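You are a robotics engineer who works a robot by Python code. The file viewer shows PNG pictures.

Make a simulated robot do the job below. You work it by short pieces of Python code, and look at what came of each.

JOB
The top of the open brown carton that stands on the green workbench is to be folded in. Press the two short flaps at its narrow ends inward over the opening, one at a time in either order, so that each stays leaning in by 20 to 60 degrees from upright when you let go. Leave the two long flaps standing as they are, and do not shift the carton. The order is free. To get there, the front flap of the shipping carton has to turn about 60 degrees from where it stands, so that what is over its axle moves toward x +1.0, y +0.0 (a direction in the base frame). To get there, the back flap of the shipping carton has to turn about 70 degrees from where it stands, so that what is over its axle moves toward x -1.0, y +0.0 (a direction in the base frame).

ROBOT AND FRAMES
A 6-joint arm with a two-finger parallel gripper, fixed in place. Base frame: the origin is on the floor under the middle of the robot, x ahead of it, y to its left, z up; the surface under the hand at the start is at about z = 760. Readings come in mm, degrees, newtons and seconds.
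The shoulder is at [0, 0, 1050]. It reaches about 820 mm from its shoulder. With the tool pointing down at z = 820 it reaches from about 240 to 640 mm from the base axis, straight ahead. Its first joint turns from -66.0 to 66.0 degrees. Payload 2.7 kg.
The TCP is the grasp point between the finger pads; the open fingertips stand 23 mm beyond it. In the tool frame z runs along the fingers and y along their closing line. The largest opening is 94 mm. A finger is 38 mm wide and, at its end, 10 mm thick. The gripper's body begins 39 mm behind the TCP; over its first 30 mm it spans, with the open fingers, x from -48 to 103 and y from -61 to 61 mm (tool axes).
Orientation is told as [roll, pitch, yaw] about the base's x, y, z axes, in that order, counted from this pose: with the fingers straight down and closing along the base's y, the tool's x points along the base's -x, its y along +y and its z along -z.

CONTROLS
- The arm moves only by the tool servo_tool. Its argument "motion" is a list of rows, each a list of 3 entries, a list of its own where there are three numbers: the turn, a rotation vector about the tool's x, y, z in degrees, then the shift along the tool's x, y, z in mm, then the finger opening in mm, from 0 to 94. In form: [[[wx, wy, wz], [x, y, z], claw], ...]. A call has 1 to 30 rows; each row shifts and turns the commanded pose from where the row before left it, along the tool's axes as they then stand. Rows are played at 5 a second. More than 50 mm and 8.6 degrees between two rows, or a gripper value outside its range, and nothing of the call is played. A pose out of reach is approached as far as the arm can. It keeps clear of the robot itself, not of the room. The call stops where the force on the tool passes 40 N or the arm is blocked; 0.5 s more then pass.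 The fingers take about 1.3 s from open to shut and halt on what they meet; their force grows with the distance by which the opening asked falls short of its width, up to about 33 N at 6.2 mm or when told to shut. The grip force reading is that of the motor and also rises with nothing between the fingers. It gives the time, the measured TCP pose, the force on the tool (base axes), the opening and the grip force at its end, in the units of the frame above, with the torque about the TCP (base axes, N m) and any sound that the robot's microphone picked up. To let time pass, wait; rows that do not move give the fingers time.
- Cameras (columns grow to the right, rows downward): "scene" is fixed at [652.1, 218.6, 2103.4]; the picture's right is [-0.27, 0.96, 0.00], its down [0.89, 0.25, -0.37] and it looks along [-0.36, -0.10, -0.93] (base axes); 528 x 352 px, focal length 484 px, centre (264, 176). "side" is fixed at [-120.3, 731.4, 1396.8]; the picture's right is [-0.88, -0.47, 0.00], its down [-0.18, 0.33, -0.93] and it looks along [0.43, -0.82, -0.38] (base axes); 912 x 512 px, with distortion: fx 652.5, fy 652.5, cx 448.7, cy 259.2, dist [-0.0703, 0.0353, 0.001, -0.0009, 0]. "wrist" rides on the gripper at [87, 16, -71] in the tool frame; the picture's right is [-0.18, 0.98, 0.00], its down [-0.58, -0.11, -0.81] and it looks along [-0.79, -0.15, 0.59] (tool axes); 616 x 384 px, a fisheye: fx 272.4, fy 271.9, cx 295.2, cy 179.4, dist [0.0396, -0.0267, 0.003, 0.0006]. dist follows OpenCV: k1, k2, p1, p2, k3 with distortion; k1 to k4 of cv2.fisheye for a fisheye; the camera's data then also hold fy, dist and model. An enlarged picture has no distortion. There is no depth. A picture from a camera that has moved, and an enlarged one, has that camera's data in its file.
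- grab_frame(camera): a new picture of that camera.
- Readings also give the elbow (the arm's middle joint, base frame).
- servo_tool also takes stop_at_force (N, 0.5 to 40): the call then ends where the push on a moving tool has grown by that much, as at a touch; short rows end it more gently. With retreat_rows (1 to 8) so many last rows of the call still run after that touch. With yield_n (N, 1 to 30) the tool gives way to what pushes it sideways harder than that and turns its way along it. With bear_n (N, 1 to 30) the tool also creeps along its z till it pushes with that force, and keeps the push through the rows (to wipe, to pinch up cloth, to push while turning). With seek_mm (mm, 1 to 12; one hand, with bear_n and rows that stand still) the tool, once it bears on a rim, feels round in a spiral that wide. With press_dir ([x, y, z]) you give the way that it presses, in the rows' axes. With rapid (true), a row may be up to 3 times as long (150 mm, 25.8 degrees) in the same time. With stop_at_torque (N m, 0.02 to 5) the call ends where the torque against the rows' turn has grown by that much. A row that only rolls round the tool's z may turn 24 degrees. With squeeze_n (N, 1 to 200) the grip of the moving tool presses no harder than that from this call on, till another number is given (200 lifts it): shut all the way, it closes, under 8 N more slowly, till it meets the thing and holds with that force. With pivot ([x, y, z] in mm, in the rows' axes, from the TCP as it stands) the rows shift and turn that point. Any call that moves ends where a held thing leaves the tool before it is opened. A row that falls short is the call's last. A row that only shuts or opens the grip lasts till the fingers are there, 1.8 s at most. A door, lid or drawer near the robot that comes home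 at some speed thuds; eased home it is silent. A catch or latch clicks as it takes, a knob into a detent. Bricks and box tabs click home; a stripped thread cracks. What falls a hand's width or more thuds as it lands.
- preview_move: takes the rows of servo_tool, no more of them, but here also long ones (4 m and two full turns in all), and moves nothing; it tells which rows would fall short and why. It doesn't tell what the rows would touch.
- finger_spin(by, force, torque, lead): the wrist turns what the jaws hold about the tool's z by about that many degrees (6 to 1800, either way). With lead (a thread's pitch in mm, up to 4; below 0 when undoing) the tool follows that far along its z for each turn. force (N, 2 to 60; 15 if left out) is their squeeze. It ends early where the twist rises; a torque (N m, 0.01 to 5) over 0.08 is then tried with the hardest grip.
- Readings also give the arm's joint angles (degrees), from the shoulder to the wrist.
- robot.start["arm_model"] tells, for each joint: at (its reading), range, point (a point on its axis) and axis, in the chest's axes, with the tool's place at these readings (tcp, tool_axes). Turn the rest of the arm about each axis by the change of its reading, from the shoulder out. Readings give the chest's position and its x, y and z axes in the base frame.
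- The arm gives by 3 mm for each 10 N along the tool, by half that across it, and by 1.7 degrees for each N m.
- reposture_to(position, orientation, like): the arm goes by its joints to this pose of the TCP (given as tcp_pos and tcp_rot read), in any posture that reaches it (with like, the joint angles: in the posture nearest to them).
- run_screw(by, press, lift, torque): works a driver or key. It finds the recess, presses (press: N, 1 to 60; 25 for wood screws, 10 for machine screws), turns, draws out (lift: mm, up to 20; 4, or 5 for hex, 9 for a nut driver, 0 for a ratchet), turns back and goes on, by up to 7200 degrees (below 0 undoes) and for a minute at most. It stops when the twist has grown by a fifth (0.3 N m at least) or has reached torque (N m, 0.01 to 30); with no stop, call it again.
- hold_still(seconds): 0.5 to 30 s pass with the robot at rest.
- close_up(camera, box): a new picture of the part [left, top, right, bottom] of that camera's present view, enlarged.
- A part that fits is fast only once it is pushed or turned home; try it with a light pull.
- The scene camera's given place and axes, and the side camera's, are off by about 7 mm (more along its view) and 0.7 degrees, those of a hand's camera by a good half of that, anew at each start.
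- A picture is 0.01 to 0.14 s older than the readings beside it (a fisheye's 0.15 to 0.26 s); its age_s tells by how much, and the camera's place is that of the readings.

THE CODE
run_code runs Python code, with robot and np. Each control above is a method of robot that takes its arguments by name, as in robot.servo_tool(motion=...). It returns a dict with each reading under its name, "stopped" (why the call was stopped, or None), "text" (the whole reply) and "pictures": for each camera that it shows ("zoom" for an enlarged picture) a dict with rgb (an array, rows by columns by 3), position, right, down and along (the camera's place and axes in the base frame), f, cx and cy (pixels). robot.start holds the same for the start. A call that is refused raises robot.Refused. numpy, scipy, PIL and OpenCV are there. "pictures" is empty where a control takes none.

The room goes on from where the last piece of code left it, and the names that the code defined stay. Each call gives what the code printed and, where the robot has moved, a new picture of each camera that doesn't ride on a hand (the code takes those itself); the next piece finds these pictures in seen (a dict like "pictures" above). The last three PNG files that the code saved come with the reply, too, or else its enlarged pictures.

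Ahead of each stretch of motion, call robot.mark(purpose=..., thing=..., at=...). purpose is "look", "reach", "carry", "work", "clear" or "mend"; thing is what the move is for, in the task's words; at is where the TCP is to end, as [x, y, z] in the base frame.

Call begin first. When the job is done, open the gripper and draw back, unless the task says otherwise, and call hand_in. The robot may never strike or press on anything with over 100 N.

Request:
begin()

```text
The code runs in /workdir/runs/start0.
t: 0.0
tcp_pos: [270.7, 271.0, 1205.2]
tcp_rot: [0.0, 0.1, 0.0]
ft_force: [-0.3, 0.4, 0.6]
torque: [0.03, 0.03, 0.01]
width: 94.2
gripper_force: 0.1
joint angles: [-52.4, 5.6, 0.0, 87.4, 0.0, 87.0, 52.4]
elbow: [37.5, 47.8, 1366.3]
chest position: [-0.3, -0.5, 1050.2]
chest axes: [[1.0, 0.0, 0.0], [0.0, 1.0, 0.0], [0.0, 0.0, 1.0]]
at 0 s; pictures: scene, side
```

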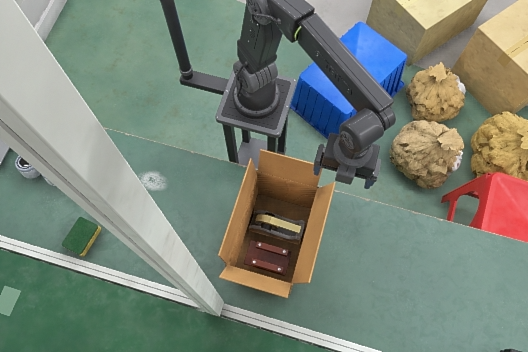

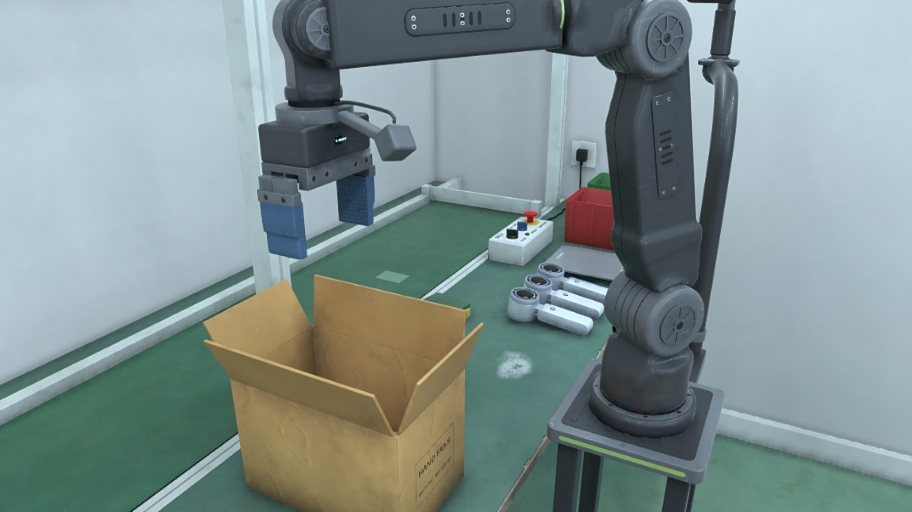

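```python
from PIL import Image
import cv2
print(robot.start.keys())
print(robot.start['arm_model'])
for k,v in robot.start['pictures'].items():
    print(k,{a:b for a,b in v.items() if a!='rgb'})
z1=robot.close_up(camera='scene',box=[190,130,370,310])
z2=robot.close_up(camera='side',box=[180,250,520,512])
w=robot.grab_frame(camera='wrist')
for n,z in (('z1',z1),('z2',z2),('w0',w)):
    for k,v in z['pictures'].items():
        print(n,k,v['rgb'].shape,{a:b for a,b in v.items() if a!='rgb'})
        Image.fromarray(v['rgb']).save(n+'.png')
```

```text
dict_keys(['stopped', 'text', 't', 'tcp_pos', 'tcp_rot', 'ft_force', 'torque', 'width', 'gripper_force', 'joint angles', 'elbow', 'chest position', 'chest axes', 'pictures', 'arm_model'])
{'at': [-52.42, 5.65, 0.0, 87.36, 0.0, 87.0, 52.41], 'range': [[-64.0, 64.0], [-84.0, 118.0], [0.0, 0.0], [2.0, 147.0], [-164.0, 164.0], [-115.0, 115.0], [-172.0, 172.0]], 'point': [[0.0, 0.0, -117.0], [0.0, 0.0, 0.0], [5.8, 7.5, 95.5], [36.3, 47.2, 315.7], [99.6, 129.4, 338.5], [270.6, 272.0, 327.1], [270.6, 272.0, 262.1]], 'axis': [[0.0, 0.0, -1.0], [-0.7925, 0.6099, 0.0], [0.0, 0.0, 0.0], [-0.7925, 0.6099, 0.0], [0.609, 0.7914, -0.0524], [-0.7925, 0.6099, 0.0], [0.0, 0.0, -1.0]], 'slides': [False, False, False, False, False, False, False], 'tcp': [270.7, 272.0, 155.1], 'tool_axes': [[-1.0, -0.0001, 0.0], [-0.0001, 1.0, 0.0], [0.0, 0.0, -1.0]]}
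scene {'position': array([ 652.1,  218.6, 2103.4]), 'right': array([-0.2716,  0.9624,  0.    ]), 'down': array([ 0.8939,  0.2522, -0.3706]), 'along': array([-0.3566, -0.1006, -0.9288]), 'f': 483.6, 'cx': 264.0, 'cy': 176.0, 'age_s': 0.092}
wrist {'position': array([ 183.3,  288.2, 1276.3]), 'right': array([ 1.843e-01,  9.828e-01, -5.000e-04]), 'down': array([ 0.5814, -0.1087,  0.8064]), 'along': array([ 0.7925, -0.1489, -0.5914]), 'f': 272.4, 'cx': 295.2, 'cy': 179.4, 'fy': 271.9, 'dist': array([ 0.0396, -0.0267,  0.003 ,  0.0006]), 'model': 'fisheye', 'age_s': 0.212}
side {'position': array([-120.3,  731.4, 1396.8]), 'right': array([-0.8836, -0.4682,  0.    ]), 'down': array([-0.176 ,  0.3321, -0.9267]), 'along': array([ 0.4339, -0.8188, -0.3758]), 'f': 652.5, 'cx': 448.7, 'cy': 259.2, 'fy': 652.5, 'dist': array([-0.0703,  0.0353,  0.001 , -0.0009,  0.    ]), 'model': 'radial', 'age_s': 0.094}
z1 zoom (352, 528, 3) {'position': array([ 652.1,  218.6, 2103.4]), 'right': array([-0.2716,  0.9624,  0.    ]), 'down': array([ 0.8939,  0.2522, -0.3706]), 'along': array([-0.3566, -0.1006, -0.9288]), 'f': 945.6, 'cx': 232.7, 'cy': 90.0, 'age_s': 0.092}
z2 zoom (514, 912, 3) {'position': array([-120.3,  731.4, 1396.8]), 'right': array([-0.8836, -0.4682,  0.    ]), 'down': array([-0.176 ,  0.3321, -0.9267]), 'along': array([ 0.4339, -0.8188, -0.3758]), 'f': 1257.8, 'cx': 649.9, 'cy': 18.0, 'age_s': 0.094}
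w0 wrist (384, 616, 3) {'position': array([ 183.3,  288.2, 1276.3]), 'right': array([ 1.843e-01,  9.828e-01, -5.000e-04]), 'down': array([ 0.5814, -0.1087,  0.8064]), 'along': array([ 0.7925, -0.1489, -0.5914]), 'f': 272.4, 'cx': 295.2, 'cy': 179.4, 'fy': 271.9, 'dist': array([ 0.0396, -0.0267,  0.003 ,  0.0006]), 'model': 'fisheye', 'age_s': 0.212}
at 0 s; pictures: z1.png, z2.png, w0.png
```

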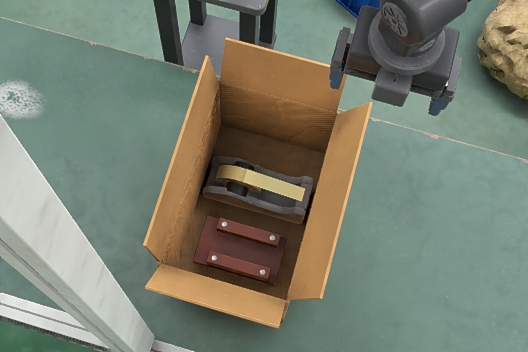

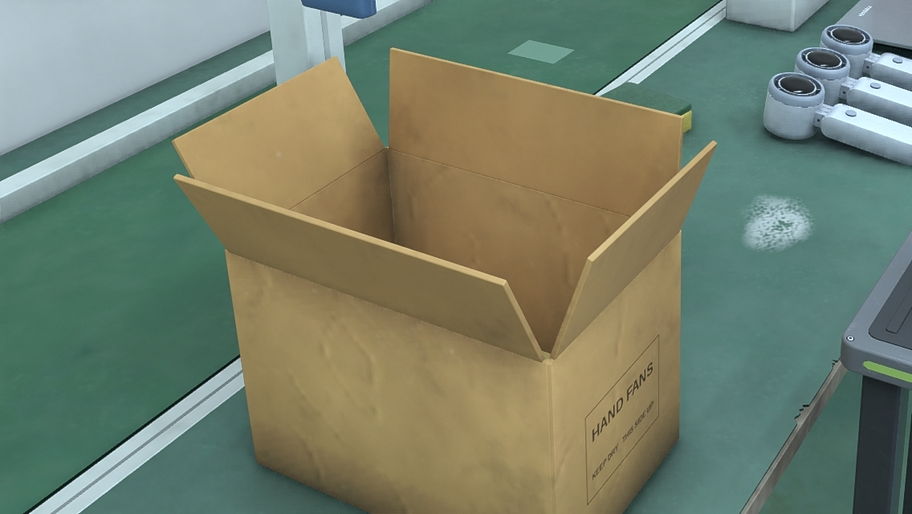

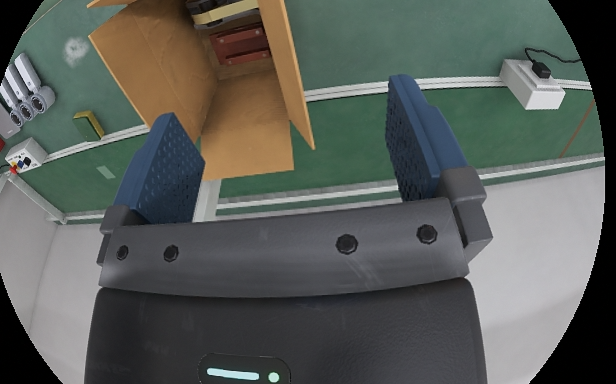

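```python
def zoom(cam,box,name,scale=1):
    z=robot.close_up(camera=cam,box=box)['pictures']['zoom']
    im=Image.fromarray(z['rgb'])
    if scale!=1: im=im.resize((im.width*scale,im.height*scale),Image.BICUBIC)
    im.save(name+'.png')
    z=dict(z); z['scale']=scale
    return z
sa=zoom('scene',[235,138,355,218],'sa',2)
sb=zoom('scene',[205,230,325,310],'sb',2)
print({a:b for a,b in sa.items() if a!='rgb'})
print({a:b for a,b in sb.items() if a!='rgb'})
```

```text
{'position': array([ 652.1,  218.6, 2103.4]), 'right': array([-0.2716,  0.9624,  0.    ]), 'down': array([ 0.8939,  0.2522, -0.3706]), 'along': array([-0.3566, -0.1006, -0.9288]), 'f': 2127.6, 'cx': 127.6, 'cy': 167.2, 'age_s': 0.092, 'scale': 2}
{'position': array([ 652.1,  218.6, 2103.4]), 'right': array([-0.2716,  0.9624,  0.    ]), 'down': array([ 0.8939,  0.2522, -0.3706]), 'along': array([-0.3566, -0.1006, -0.9288]), 'f': 2127.6, 'cx': 259.6, 'cy': -237.6, 'age_s': 0.092, 'scale': 2}
at 0 s; pictures: sa.png, sb.png
```

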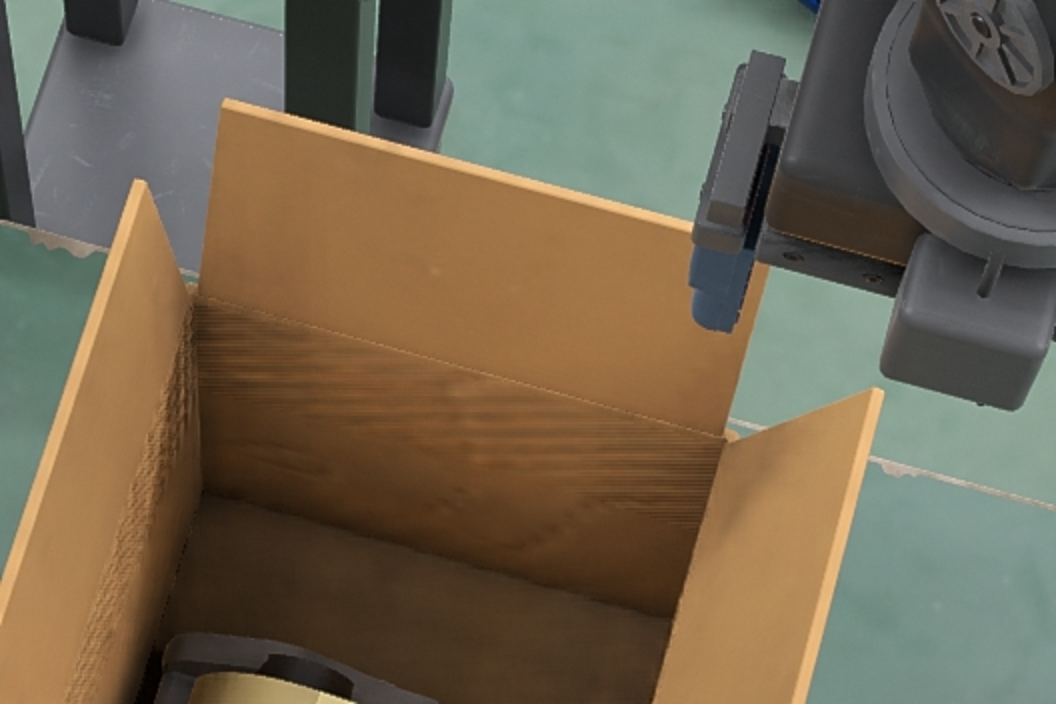

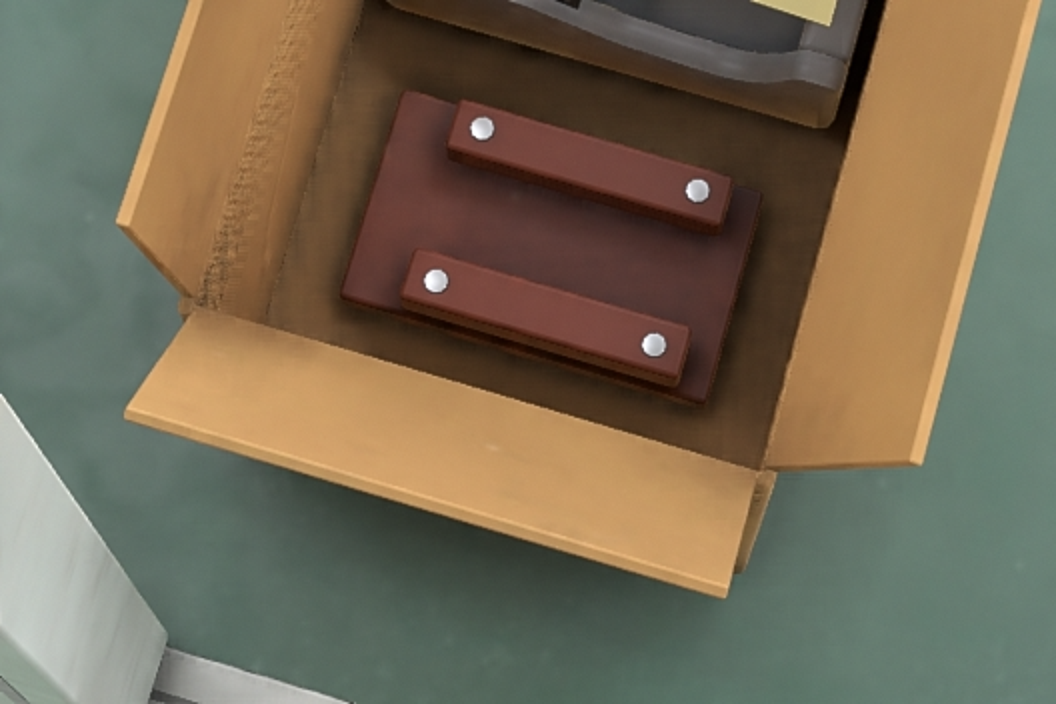

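```python
da=zoom('side',[190,265,368,365],'da',1)
db=zoom('side',[330,300,580,440],'db',1)
print({a:b for a,b in da.items() if a!='rgb'})
print({a:b for a,b in db.items() if a!='rgb'})
```

```text
{'position': array([-120.3,  731.4, 1396.8]), 'right': array([-0.8836, -0.4682,  0.    ]), 'down': array([-0.176 ,  0.3321, -0.9267]), 'along': array([ 0.4339, -0.8188, -0.3758]), 'f': 3293.6, 'cx': 1319.4, 'cy': -27.3, 'age_s': 0.094, 'scale': 1}
{'position': array([-120.3,  731.4, 1396.8]), 'right': array([-0.8836, -0.4682,  0.    ]), 'down': array([-0.176 ,  0.3321, -0.9267]), 'along': array([ 0.4339, -0.8188, -0.3758]), 'f': 2363.5, 'cx': 432.4, 'cy': -146.9, 'age_s': 0.094, 'scale': 1}
at 0 s; pictures: da.png, db.png
```

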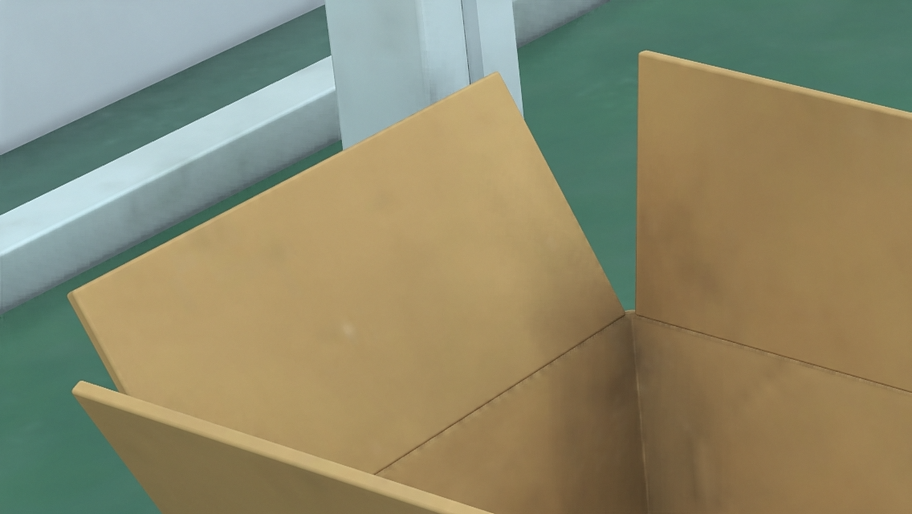

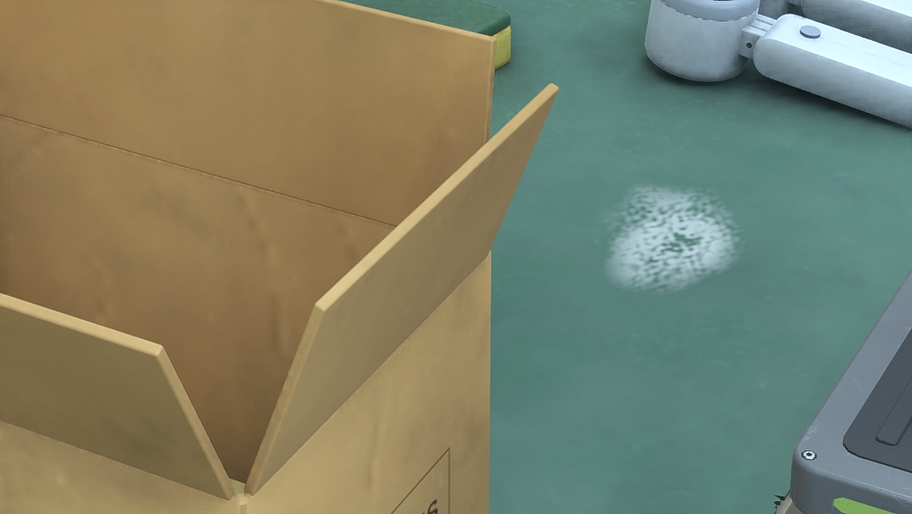

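```python
def ray(c,u,v):
    s=c.get('scale',1)
    u=u/s; v=v/s
    x=(u-c['cx'])/c['f']; y=(v-c['cy'])/c.get('fy',c['f'])
    m=c.get('model')
    if m=='fisheye':
        K=np.array([[c['f'],0,c['cx']],[0,c['fy'],c['cy']],[0,0,1.]])
        x,y=cv2.fisheye.undistortPoints(np.array([[[u,v]]],float),K,np.array(c['dist'],float)).ravel()
    elif m=='radial':
        K=np.array([[c['f'],0,c['cx']],[0,c['fy'],c['cy']],[0,0,1.]])
        x,y=cv2.undistortPoints(np.array([[[u,v]]],float),K,np.array(c['dist'],float)).ravel()
    d=c['right']*x+c['down']*y+c['along']
    return np.array(c['position'],float),d/np.linalg.norm(d)
def tri(*obs):
    A=np.zeros((3,3));b=np.zeros(3);rs=[]
    for c,u,v in obs:
        p,d=ray(c,u,v);M=np.eye(3)-np.outer(d,d);A+=M;b+=M@p;rs.append((p,M))
    X=np.linalg.solve(A,b)
    return X,[np.linalg.norm(M@(X-p)) for p,M in rs]
def onz(c,u,v,z):
    p,d=ray(c,u,v);return p+d*(z-p[2])/d[2]
def proj(c,X):
    X=np.array(X,float)-c['position']
    P=np.array([X@c['right'],X@c['down'],X@c['along']])
    m=c.get('model');s=c.get('scale',1)
    K=np.array([[c['f'],0,c['cx']],[0,c.get('fy',c['f']),c['cy']],[0,0,1.]])
    if m=='fisheye':
        return cv2.fisheye.projectPoints(P.reshape(1,1,3),np.zeros(3),np.zeros(3),K,np.array(c['dist'],float))[0].ravel()*s
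    if m=='radial':
        return cv2.projectPoints(P.reshape(1,1,3),np.zeros(3),np.zeros(3),K,np.array(c['dist'],float))[0].ravel()*s
    return (K@P/P[2])[:2]*s
np.set_printoptions(precision=1,suppress=True)
pts={
'near flap top -y':((sa,225,102),(db,555,87)),
'near hinge -y':((sa,197,292),(db,490,252)),
'near hinge +y':((sa,730,434),(db,245,492)),
'long -y top near':((sa,141,181),(db,493,38)),
'long +y top near':((sa,878,390),(db,160,349)),
'long -y top far':((sb,121,222),(da,644,53)),
'long +y top far':((sb,918,464),(da,77,386)),
'far flap top -y':((sb,126,414),(da,496,74)),
'far flap top +y':((sb,727,592),(da,71,294)),
'far hinge -y':((sb,192,306),(da,630,314)),
'far hinge +y':((sb,765,474),(z2,226,250)),
}
P={}
for k,o in pts.items():
    X,r=tri(*o);P[k]=X;print(k,X,np.array(r))
print(onz(sb,745,572,760), onz(z2,257,462,760), onz(z2,679,436,760), onz(sa,203,492,763), onz(sa,672,618,763))
print('post',onz(sb,168,637,760),onz(sb,150,700,760))
```

```text
near flap top -y [ 175.3   76.7 1021.9] [3.9 3.9]
near hinge -y [201.9  74.8 947.2] [2.3 2.3]
near hinge +y [203.8 235.8 950.3] [2.4 2.4]
long -y top near [ 206.6   61.6 1026.4] [3.8 3.8]
long +y top near [ 207.7  270.6 1020.6] [2.2 2.2]
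long -y top far [ 452.3   57.5 1022.8] [2.7 2.7]
long +y top far [ 453.9  267.8 1017.3] [0.7 0.7]
far flap top -y [ 496.5   71.7 1012.3] [2. 2.]
far flap top +y [ 497.3  229.7 1013.4] [1. 1.]
far hinge -y [454.3  71.2 944.7] [2.4 2.4]
Traceback (most recent call last):
  File "code4", line 49, in <module>
    X,r=tri(*o);P[k]=X;print(k,X,np.array(r))
        ~~~^^^^
  File "code4", line 18, in tri
    p,d=ray(c,u,v);M=np.eye(3)-np.outer(d,d);A+=M;b+=M@p;rs.append((p,M))
        ~~~^^^^^^^
  File "code4", line 5, in ray
    x=(u-c['cx'])/c['f']; y=(v-c['cy'])/c.get('fy',c['f'])
         ~^^^^^^
KeyError: 'cx'
at 0 s; pictures: none, as the robot has not moved
```

```python
Z2=z2['pictures']['zoom'];Z1=z1['pictures']['zoom'];W0=w['pictures']['wrist']
S0=robot.start['pictures']['scene'];D0=robot.start['pictures']['side']
X,r=tri((sb,765,474),(Z2,226,250));P['far hinge +y']=X;print(X,r)
print(onz(sb,745,572,760), onz(Z2,257,462,760), onz(Z2,679,436,760), onz(sa,203,492,763), onz(sa,672,618,763))
print('post',onz(sb,168,637,760),onz(sb,150,700,760))
print('near flap top +y',onz(db,319,305,1022))
for k,X in P.items(): print(k,proj(W0,X))
# robot check: fingers
tcp=np.array(robot.start['tcp_pos'])
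for sy in(-1,1):
    for sx in(-1,1):
        X=tcp+[sx*19,sy*47,-23];print(sx,sy,proj(D0,X),proj(S0,X),proj(sa,X),proj(W0,X))
im=Image.fromarray(W0['rgb']).crop((60,0,360,220)).resize((1200,880),Image.BICUBIC);im.save('w0b.png')
dc=zoom('side',[220,80,440,270],'dc',1)
print({a:b for a,b in dc.items() if a!='rgb'})
for sy in(-1,1):
    for sx in(-1,1):
        X=tcp+[sx*19,sy*47,-23];print(sx,sy,proj(dc,X))
```

```text
[455.8 233.6 945.3] [np.float64(2.7336681222423516), np.float64(2.733668122242328)]
[453.2 235.1 760. ] [466.5 228.3 760. ] [210.3  61.5 760. ] [196.8  72.  763. ] [197.2 233.3 763. ]
post [520.4  69.1 760. ] [539.9  69.5 760. ]
near flap top +y [ 179.7  234.7 1022. ]
near flap top -y [86.4 -6.8]
near hinge -y [127.7  -8.3]
near hinge +y [250.1 -52.7]
long -y top near [87.3 24.1]
long +y top near [279.9 -50.1]
long -y top far [180.4 164.5]
long +y top far [317.  143.5]
far flap top -y [201.9 175.1]
far flap top +y [295.5 164.2]
far hinge -y [199.7 129. ]
far hinge +y [293.1 114.1]
-1 -1 [358.4 224.4] [319.2 168.7] [741.1 269.8] [187.4 117.2]
1 -1 [328.2 218.9] [314.9 185.2] [703.2 415.7] [218.  166.9]
-1 1 [297.3 254.9] [364.  180.2] [1135.2  371.2] [395.2  85.7]
1 1 [265.2 247.7] [360.3 197.1] [1102.4  520. ] [389.6 146.2]
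{'position': array([-120.3,  731.4, 1396.8]), 'right': array([-0.9, -0.5,  0. ]), 'down': array([-0.2,  0.3, -0.9]), 'along': array([ 0.4, -0.8, -0.4]), 'f': 1742.0, 'cx': 776.6, 'cy': 484.8, 'age_s': 0.094, 'scale': 1}
-1 -1 [535.2 391.8]
1 -1 [454.3 376.8]
-1 1 [371.1 473.1]
1 1 [284.3 453.9]
at 0 s; pictures: w0b.png, dc.png
```

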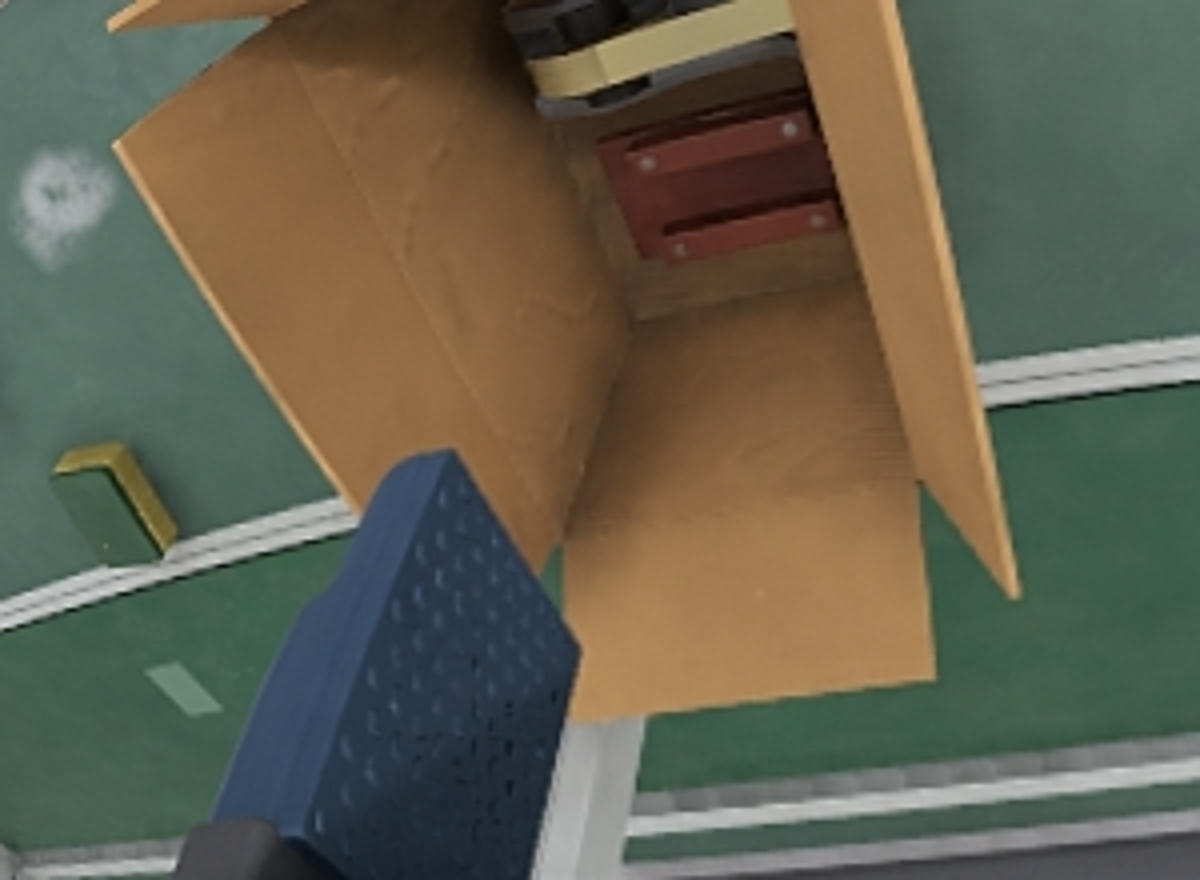

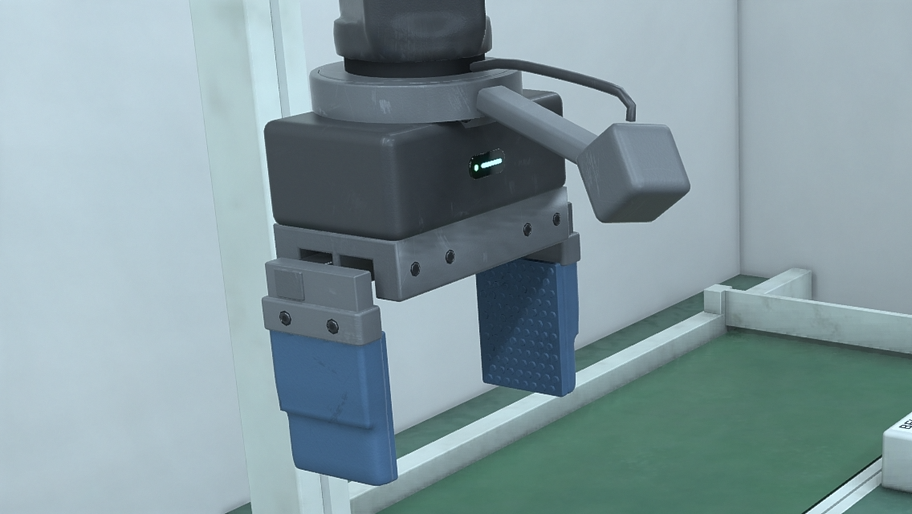

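```python
sc=zoom('scene',[200,60,320,140],'sc',2)
sd=zoom('scene',[295,125,397,193],'sd',2)
dd=zoom('side',[520,345,760,480],'dd',1)
```

```text
at 0 s; pictures: sc.png, sd.png, dd.png
```

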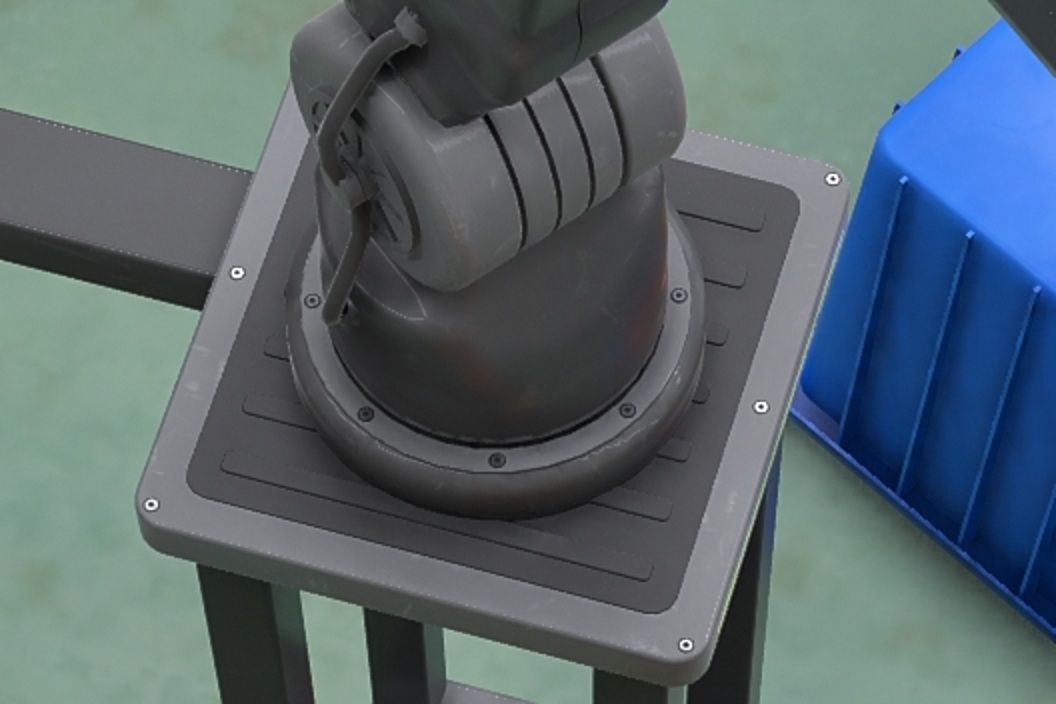

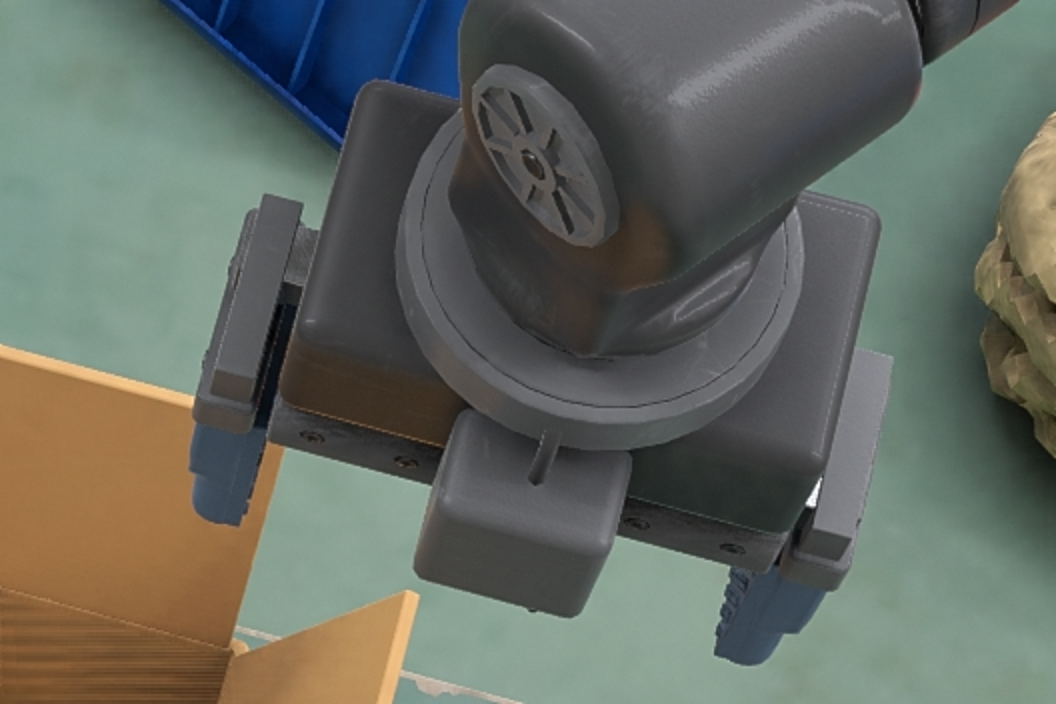

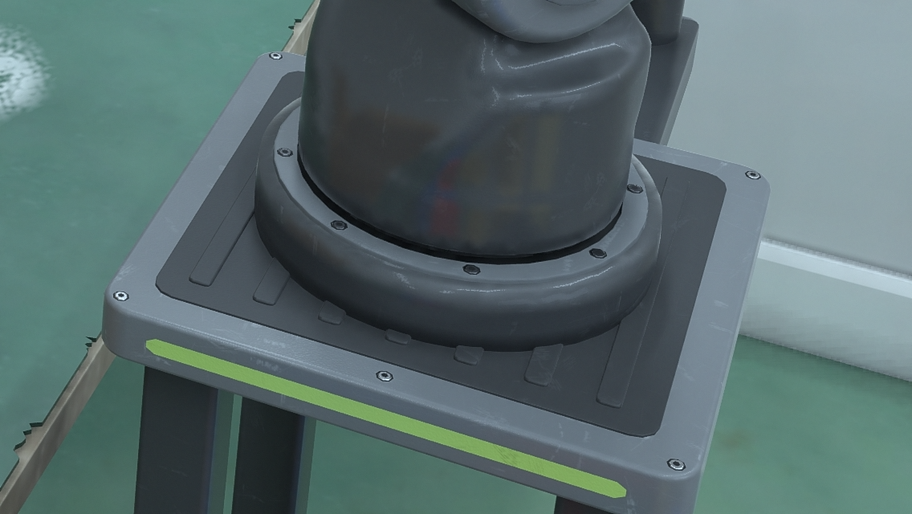

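```python
from scipy.optimize import least_squares
from scipy.spatial.transform import Rotation as Rot
def kind(c):
    p=c['position']
    if np.linalg.norm(p-S0['position'])<1: return 0
    if np.linalg.norm(p-D0['position'])<1: return 1
    return 2
def corr(c,E):
    k=kind(c);e=E[6*k:6*k+6];c=dict(c)
    B=np.array([c['right'],c['down'],c['along']]).T
    B2=B@Rot.from_rotvec(np.radians(e[3:])).as_matrix()
    c['position']=c['position']+B@e[:3];c['right'],c['down'],c['along']=B2.T
    return c
def carton(m):
    cx,cy,yaw,L,Wd,H,fl,an,af,am,ap=m
    R=Rot.from_euler('z',yaw,degrees=True).as_matrix();c=np.array([cx,cy,0])
    s=lambda a:np.sin(np.radians(a));co=lambda a:np.cos(np.radians(a))
    g=3
    d={}
    for n,sy in(('-y',-1),('+y',1)):
        d['near hinge '+n]=[-L/2,sy*Wd/2,H];d['far hinge '+n]=[L/2,sy*Wd/2,H]
        d['near bot '+n]=[-L/2-1.5,sy*(Wd/2+1.5),760];d['far bot '+n]=[L/2+1.5,sy*(Wd/2+1.5),760]
        d['near flap top '+n]=[-L/2+fl*s(an),sy*(Wd/2-g),H+fl*co(an)]
        d['far flap top '+n]=[L/2-fl*s(af),sy*(Wd/2-g),H+fl*co(af)]
        a=am if sy<0 else ap
        for e,sx in(('near',-1),('far',1)):
            d['long %s top %s'%(n,e)]=[sx*(L/2-g),sy*(Wd/2-fl*s(a)),H+fl*co(a)]
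    return {k:R@np.array(v)+c for k,v in d.items()}
obs=[(k,)+o for k,v in pts.items() for o in v if k!='far hinge +y']
obs+=[('far hinge +y',sb,765,474),('far hinge +y',Z2,227,249),('near flap top +y',db,319,305),('far bot +y',Z2,256,462),('near bot -y',Z2,679,437),('far bot +y',sb,745,573)]
wp=lambda u,v:(60+(u+.5)/4-.5,(v+.5)/4-.5)
obs+=[('near flap top -y',W0)+wp(109,27),('long -y top near',W0)+wp(116,146),('long +y top far',W0)+wp(1016,598),('far flap top +y',W0)+wp(935,679),('far hinge +y',W0)+wp(920,482),('far hinge -y',W0)+wp(562,541)]
def res(x):
    E=x[:18];m=x[18:29];a,b,zb,x0=x[29:33]
    r=list(E/np.array([5,5,8,.5,.5,.5]*2+[3,3,4,.3,.3,.3]))
    C=carton(m)
    def add(X,c,u,v,s):
        p,d=ray(corr(c,E),u,v);q=np.array(X)-p;r.extend((q-d*(q@d))/s)
    for k,c,u,v in obs: add(C[k],c,u,v,2.5 if 'bot' in k else 1.3)
    for X,c,u,v in [([x0+a,-b,zb],sc,151,505),([x0+a,b,zb],sc,686,645),([x0,-b,zb],sc,237,272),([x0,b,zb],sc,761,407),([x0-a,b,zb],sc,833,179),
                    ([x0+a,-b,zb],dd,275,55),([x0+a,b,zb],dd,121,296),([x0,b,zb],dd,385,376),([x0-a,b,zb],dd,677,464),([x0-a,-b,zb],dd,753,174)]:
        add(X,c,u,v,.5)
    r.append(x0/1.0)
    for o,c,u,v in [([-19,-47,-23],dc,560,397),([19,-47,-23],dc,483,382),([-19,47,-23],dc,398,479),([19,-47,-23],sd,240,527),([19,47,-23],sd,714,656)]:
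        add(tcp+o,c,u,v,1.3)
    return np.array(r)
x0=np.r_[np.zeros(18),[329,153,0,252,162,947,80,-19,-31,-10,-25],[80,80,900,0]]
sol=least_squares(res,x0);E=sol.x[:18];M0=sol.x[18:29]
np.set_printoptions(precision=2,suppress=True)
print(E.reshape(3,6),M0,sol.x[29:],sol.cost,len(sol.fun))
print(np.sqrt(np.diag(np.linalg.inv(sol.jac.T@sol.jac)))[18:29])
C0=carton(M0)
for k,v in C0.items():print(k,v)
se=zoom('scene',[150,250,270,330],'se',2)
```

```text
[[-0.61  7.28 -3.91 -0.67 -0.42 -0.45]
 [-4.44  0.2  -1.43  0.17 -0.43 -0.02]
 [ 3.98  0.49  2.86 -0.16  0.23  0.16]] [349.2  149.4   -0.06 254.31 163.51 939.59  81.16 -20.28 -30.59  -8.96
 -25.56] [ 87.87  87.85 908.91   0.23] 13.324643781303825 160
[0.85 0.71 0.13 0.99 0.8  1.14 0.77 0.63 0.75 0.68 0.58]
near hinge -y [221.96  67.78 939.59]
far hinge -y [476.28  67.51 939.59]
near bot -y [220.46  66.28 760.  ]
far bot -y [477.77  66.01 760.  ]
near flap top -y [ 193.83   70.81 1015.71]
far flap top -y [ 517.57   70.47 1009.45]
long -y top near [ 224.95   55.13 1019.75]
long -y top far [ 473.26   54.87 1019.75]
near hinge +y [222.13 231.28 939.59]
far hinge +y [476.45 231.02 939.59]
near bot +y [220.63 232.79 760.  ]
far bot +y [477.95 232.52 760.  ]
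near flap top +y [ 194.    228.31 1015.71]
far flap top +y [ 517.74  227.98 1009.45]
long +y top near [ 225.17  266.29 1012.8 ]
long +y top far [ 473.48  266.03 1012.8 ]
at 0 s; pictures: se.png
```

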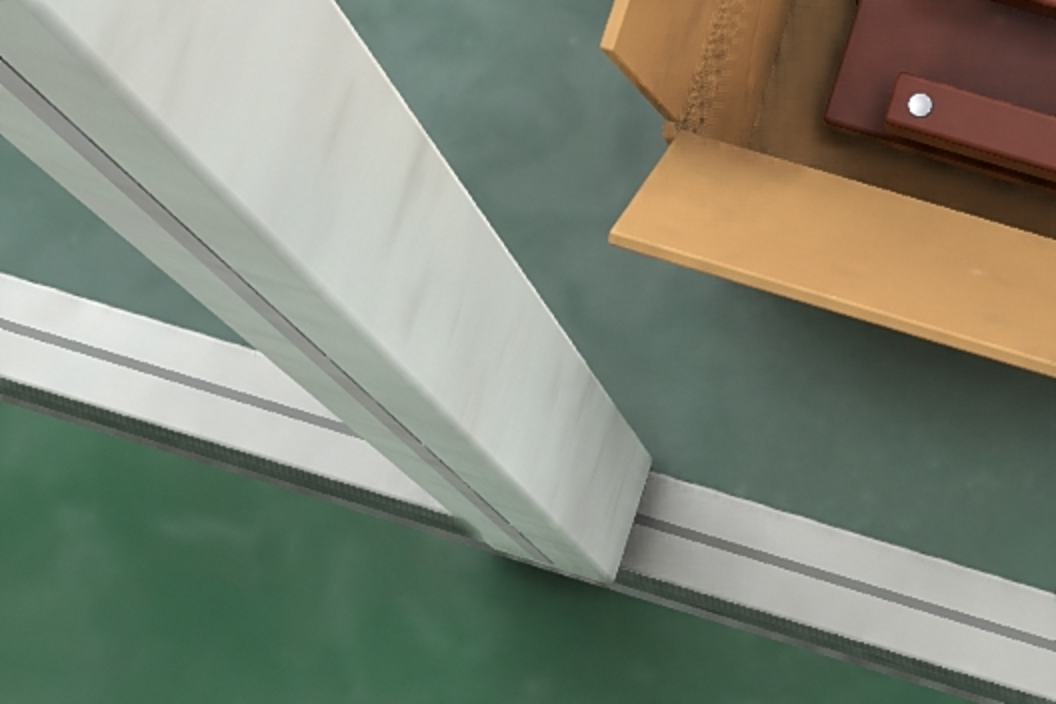

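```python
for uv in((651,460),(612,583),(490,548)):print('post',onz(corr(se,E),*uv,762))
cmd=np.array(robot.start['tcp_pos'],float)
def rows_to(path,claw=0,start=None):
    p=np.array(cmd if start is None else start,float);rows=[]
    for i,q in enumerate(path):
        d=np.array(q)-p;p=np.array(q,float)
        c=claw[i] if hasattr(claw,'__len__') else claw
        rows.append([[0,0,0],[float(-d[0]),float(d[1]),float(-d[2])],float(c)])
    return rows
def bez(Ps,n,ease=True):
    from math import comb
    Ps=np.array(Ps,float);k=len(Ps)-1;t=np.linspace(0,1,400)
    C=sum(comb(k,i)*((1-t)**(k-i)*t**i)[:,None]*Ps[i] for i in range(k+1))
    s=np.r_[0,np.cumsum(np.linalg.norm(np.diff(C,axis=0),axis=1))]
    u=np.arange(1,n+1)/n
    if ease:u=0.35*u+0.65*(3*u**2-2*u**3)
    return [np.array([np.interp(a*s[-1],s,C[:,j]) for j in range(3)]) for a in u]
HZ=939.6
def arc(which,a,r=64,y=150):
    hx,sg=(222.0,1) if which=='near' else (476.4,-1)
    a=np.radians(a)
    return np.array([hx+sg*(r*np.sin(a)-1.5*np.cos(a)-19),y,HZ+r*np.cos(a)+1.5*np.sin(a)+23])
def go(path,claw=0,**kw):
    global cmd
    r=robot.servo_tool(motion=rows_to(path,claw),**kw)
    cmd=np.array(path[-1],float) if not r['stopped'] else np.array(r['tcp_pos'],float)
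    print({k:r[k] for k in('t','stopped','tcp_pos','tcp_rot','ft_force','torque','width')})
    return r
A0=np.array([163,150,1025.])
p1=bez([cmd,[158,150,1160],A0],10)
p2=[np.array([x,150,1026.]) for x in(172,182,192)]+[arc('near',a) for a in(0,9,18,27,36,44,51,55)]
print(np.array(p1+p2))
print(robot.preview_move(motion=rows_to(p1+p2))['text'])
```

```text
post [546.52  68.71 762.  ]
post [584.51  68.61 762.  ]
post [585.19  29.65 762.  ]
[[ 261.49  261.11 1201.27]
 [ 247.12  245.62 1194.05]
 [ 229.34  226.37 1182.82]
 [ 210.2   205.48 1166.65]
 [ 192.1   185.49 1144.88]
 [ 177.59  169.08 1118.05]
 [ 168.29  158.09 1088.82]
 [ 163.93  152.4  1061.26]
 [ 162.8   150.34 1039.07]
 [ 163.    150.   1025.  ]
 [ 172.    150.   1026.  ]
 [ 182.    150.   1026.  ]
 [ 192.    150.   1026.  ]
 [ 201.5   150.   1026.6 ]
 [ 211.53  150.   1026.05]
 [ 221.35  150.   1023.93]
 [ 230.72  150.   1020.31]
 [ 239.4   150.   1015.26]
 [ 246.38  150.   1009.68]
 [ 251.79  150.   1004.04]
 [ 254.57  150.   1000.54]]
every row is in reach
at 0 s; pictures: scene, side
```

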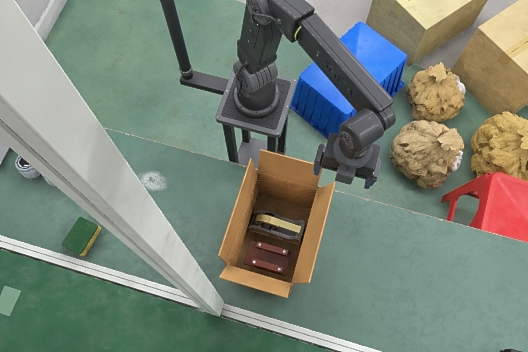

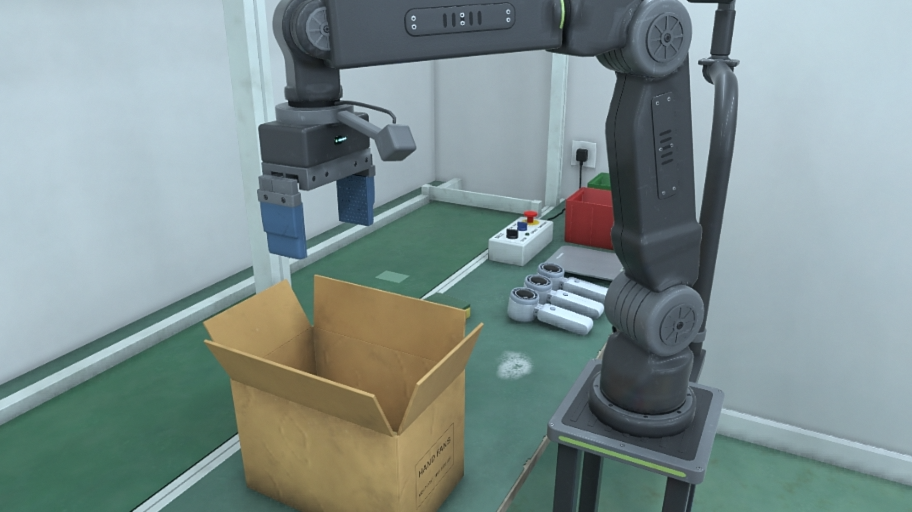

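```python
A0=np.array([160,150,1026.])
p1=bez([cmd,[155,150,1160],A0],10)
print(robot.preview_move(motion=rows_to(p1))['text'])
robot.mark(purpose='reach',thing='front short flap of the carton',at=A0.tolist())
r=go(p1,claw=[80,65,50,35,20,5,0,0,0,0])
print(r['text'])
e1=zoom('side',[330,230,600,450],'e1')
wv=robot.grab_frame(camera='wrist')['pictures']['wrist'];Image.fromarray(wv['rgb']).save('w1.png')
t=np.array(r['tcp_pos'])
for o in([19,10,-23],[-19,10,-23],[-19,-10,-23]):print(proj(corr(e1,E),t+o))
```

```text
every row is in reach
{'t': 2.4, 'stopped': None, 'tcp_pos': [161.2, 152.0, 1026.4], 'tcp_rot': [0.3, 0.0, 0.0], 'ft_force': [-0.3, -0.1, 0.4], 'torque': [0.0, 0.01, 0.02], 'width': 0.0}
t: 2.4
tcp_pos: [161.2, 152.0, 1026.4]
tcp_rot: [0.3, 0.0, 0.0]
ft_force: [-0.3, -0.1, 0.4]
torque: [0.0, 0.01, 0.02]
width: 0.0
gripper_force: 25.7
joint angles: [-56.1, -15.6, 0.0, 142.1, 0.1, 53.4, 56.0]
elbow: [-31.9, -51.3, 1365.8]
joints allow a turn about the tool's z of: [110.0, -220.0]
chest position: [-0.3, -0.5, 1050.2]
chest axes: [[1.0, 0.0, 0.0], [0.0, 1.0, 0.0], [0.0, 0.0, 1.0]]
[439.82 320.47]
[509.71 340.08]
[526.94 320.74]
at 2 s; pictures: scene, side, e1.png, w1.png
```

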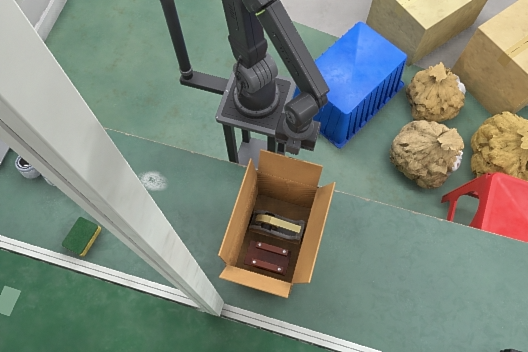

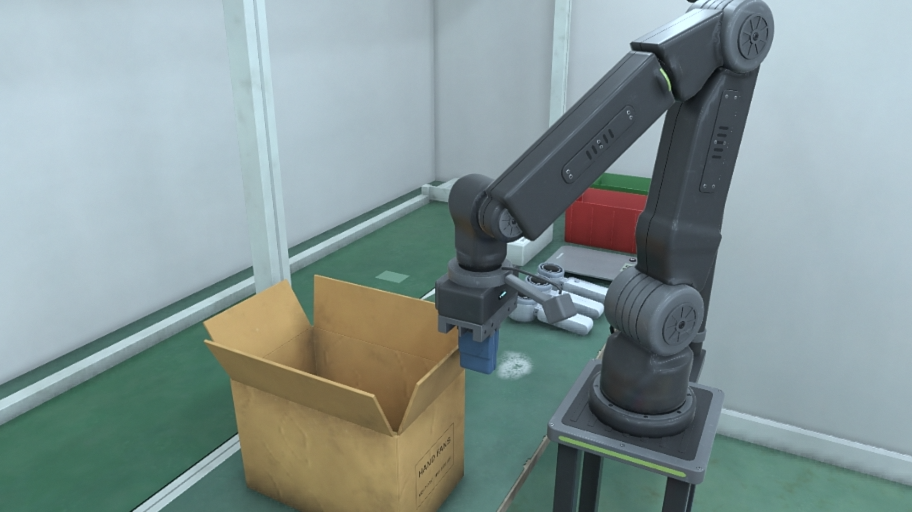

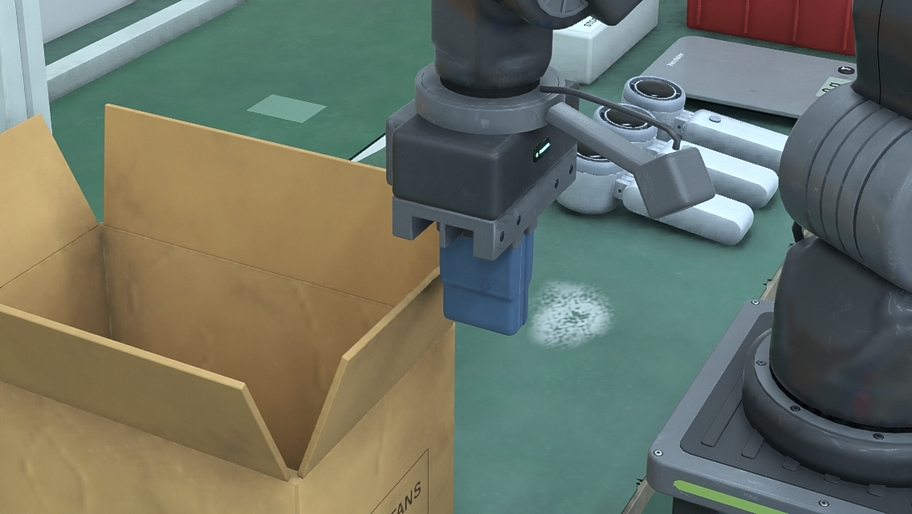

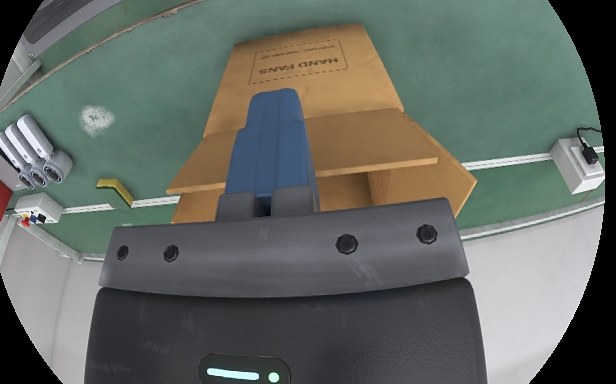

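```python
def wrist(name,s=2):
    c=dict(robot.grab_frame(camera='wrist')['pictures']['wrist'])
    im=Image.fromarray(c['rgb']);im.resize((im.width*s,im.height*s),Image.BICUBIC).save(name+'.png');c['scale']=s
    return c
w1=wrist('w1')
print(w1['position'])
for k in('near flap top -y','near flap top +y','near hinge -y','near hinge +y','near bot -y','near bot +y','long +y top near'):print(k,proj(corr(w1,E),C0[k]),proj(w1,C0[k]))
```

```text
[  73.8  167.5 1097.4]
near flap top -y [335.17 404.17] [352.67 406.05]
near flap top +y [880.89 344.25] [890.16 348.59]
near hinge -y [410.83 285.65] [424.06 288.47]
near hinge +y [807.39 232.28] [816.27 237.58]
near bot -y [470.29  90.81] [479.76  94.36]
near bot +y [724.36  49.63] [732.17  54.84]
long +y top near [957.15 381.66] [963.1  384.94]
at 2 s; pictures: w1.png
```

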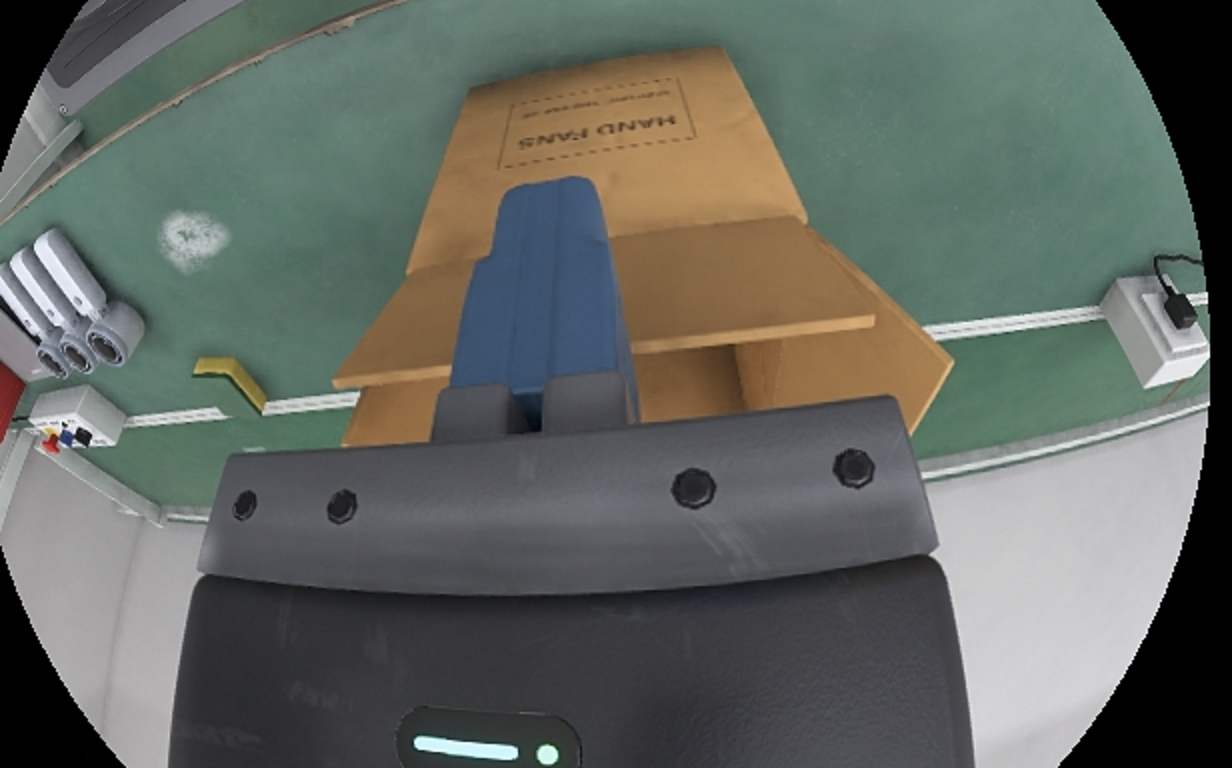

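```python
obs+=[('near flap top -y',w1,334,383),('near flap top +y',w1,874,321),('near bot -y',w1,470,88),('near bot +y',w1,722,46),('long +y top near',w1,951,360),('near hinge +y',w1,805,224)]
sol=least_squares(res,sol.x);E=sol.x[:18];M0=sol.x[18:29]
print(E.reshape(3,6),M0,sol.x[29:],sol.cost,len(sol.fun))
C0=carton(M0)
for k,v in C0.items():print(k,v)
```

```text
[[-2.36  6.4  -7.62 -0.72 -0.34 -0.43]
 [-3.59  0.87 -3.56  0.2  -0.48  0.02]
 [ 5.19  5.36  1.45  0.25  0.15  0.48]] [349.81 149.49  -0.09 255.67 164.13 939.13  81.08 -20.83 -30.5   -9.23
 -25.58] [ 88.09  88.1  908.22  -0.28] 23.82425494716556 178
near hinge -y [221.84  67.63 939.13]
far hinge -y [477.51  67.22 939.13]
near bot -y [220.34  66.13 760.  ]
far bot -y [479.01  65.71 760.  ]
near flap top -y [ 193.02   70.68 1014.91]
far flap top -y [ 518.67   70.15 1009.  ]
long -y top near [ 224.82   54.62 1019.16]
long -y top far [ 474.49   54.21 1019.16]
near hinge +y [222.11 231.76 939.13]
far hinge +y [477.78 231.35 939.13]
near bot +y [220.61 233.26 760.  ]
far bot +y [479.28 232.84 760.  ]
near flap top +y [ 193.27  228.81 1014.91]
far flap top +y [ 518.92  228.28 1009.  ]
long +y top near [ 225.17  266.76 1012.27]
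long +y top far [ 474.84  266.36 1012.27]
at 2 s; pictures: none, as the robot has not moved
```

```python
HZ=939.3
robot.mark(purpose='work',thing='front short flap of the carton',at=arc('near',56).tolist())
p2=[np.array([x,150,1026.]) for x in(170,180,190)]+[arc('near',a) for a in(-1,8,17)]
r=go(p2,stop_at_force=7)
e2=zoom('side',[180,250,520,512],'e2')
w2=wrist('w2')
```

```text
{'t': 5.3, 'stopped': None, 'tcp_pos': [219.6, 150.4, 1024.3], 'tcp_rot': [0.3, 0.0, 0.0], 'ft_force': [0.5, -0.8, -1.5], 'torque': [-0.01, -0.01, -0.01], 'width': 0.0}
at 5 s; pictures: scene, side, e2.png, w2.png
```

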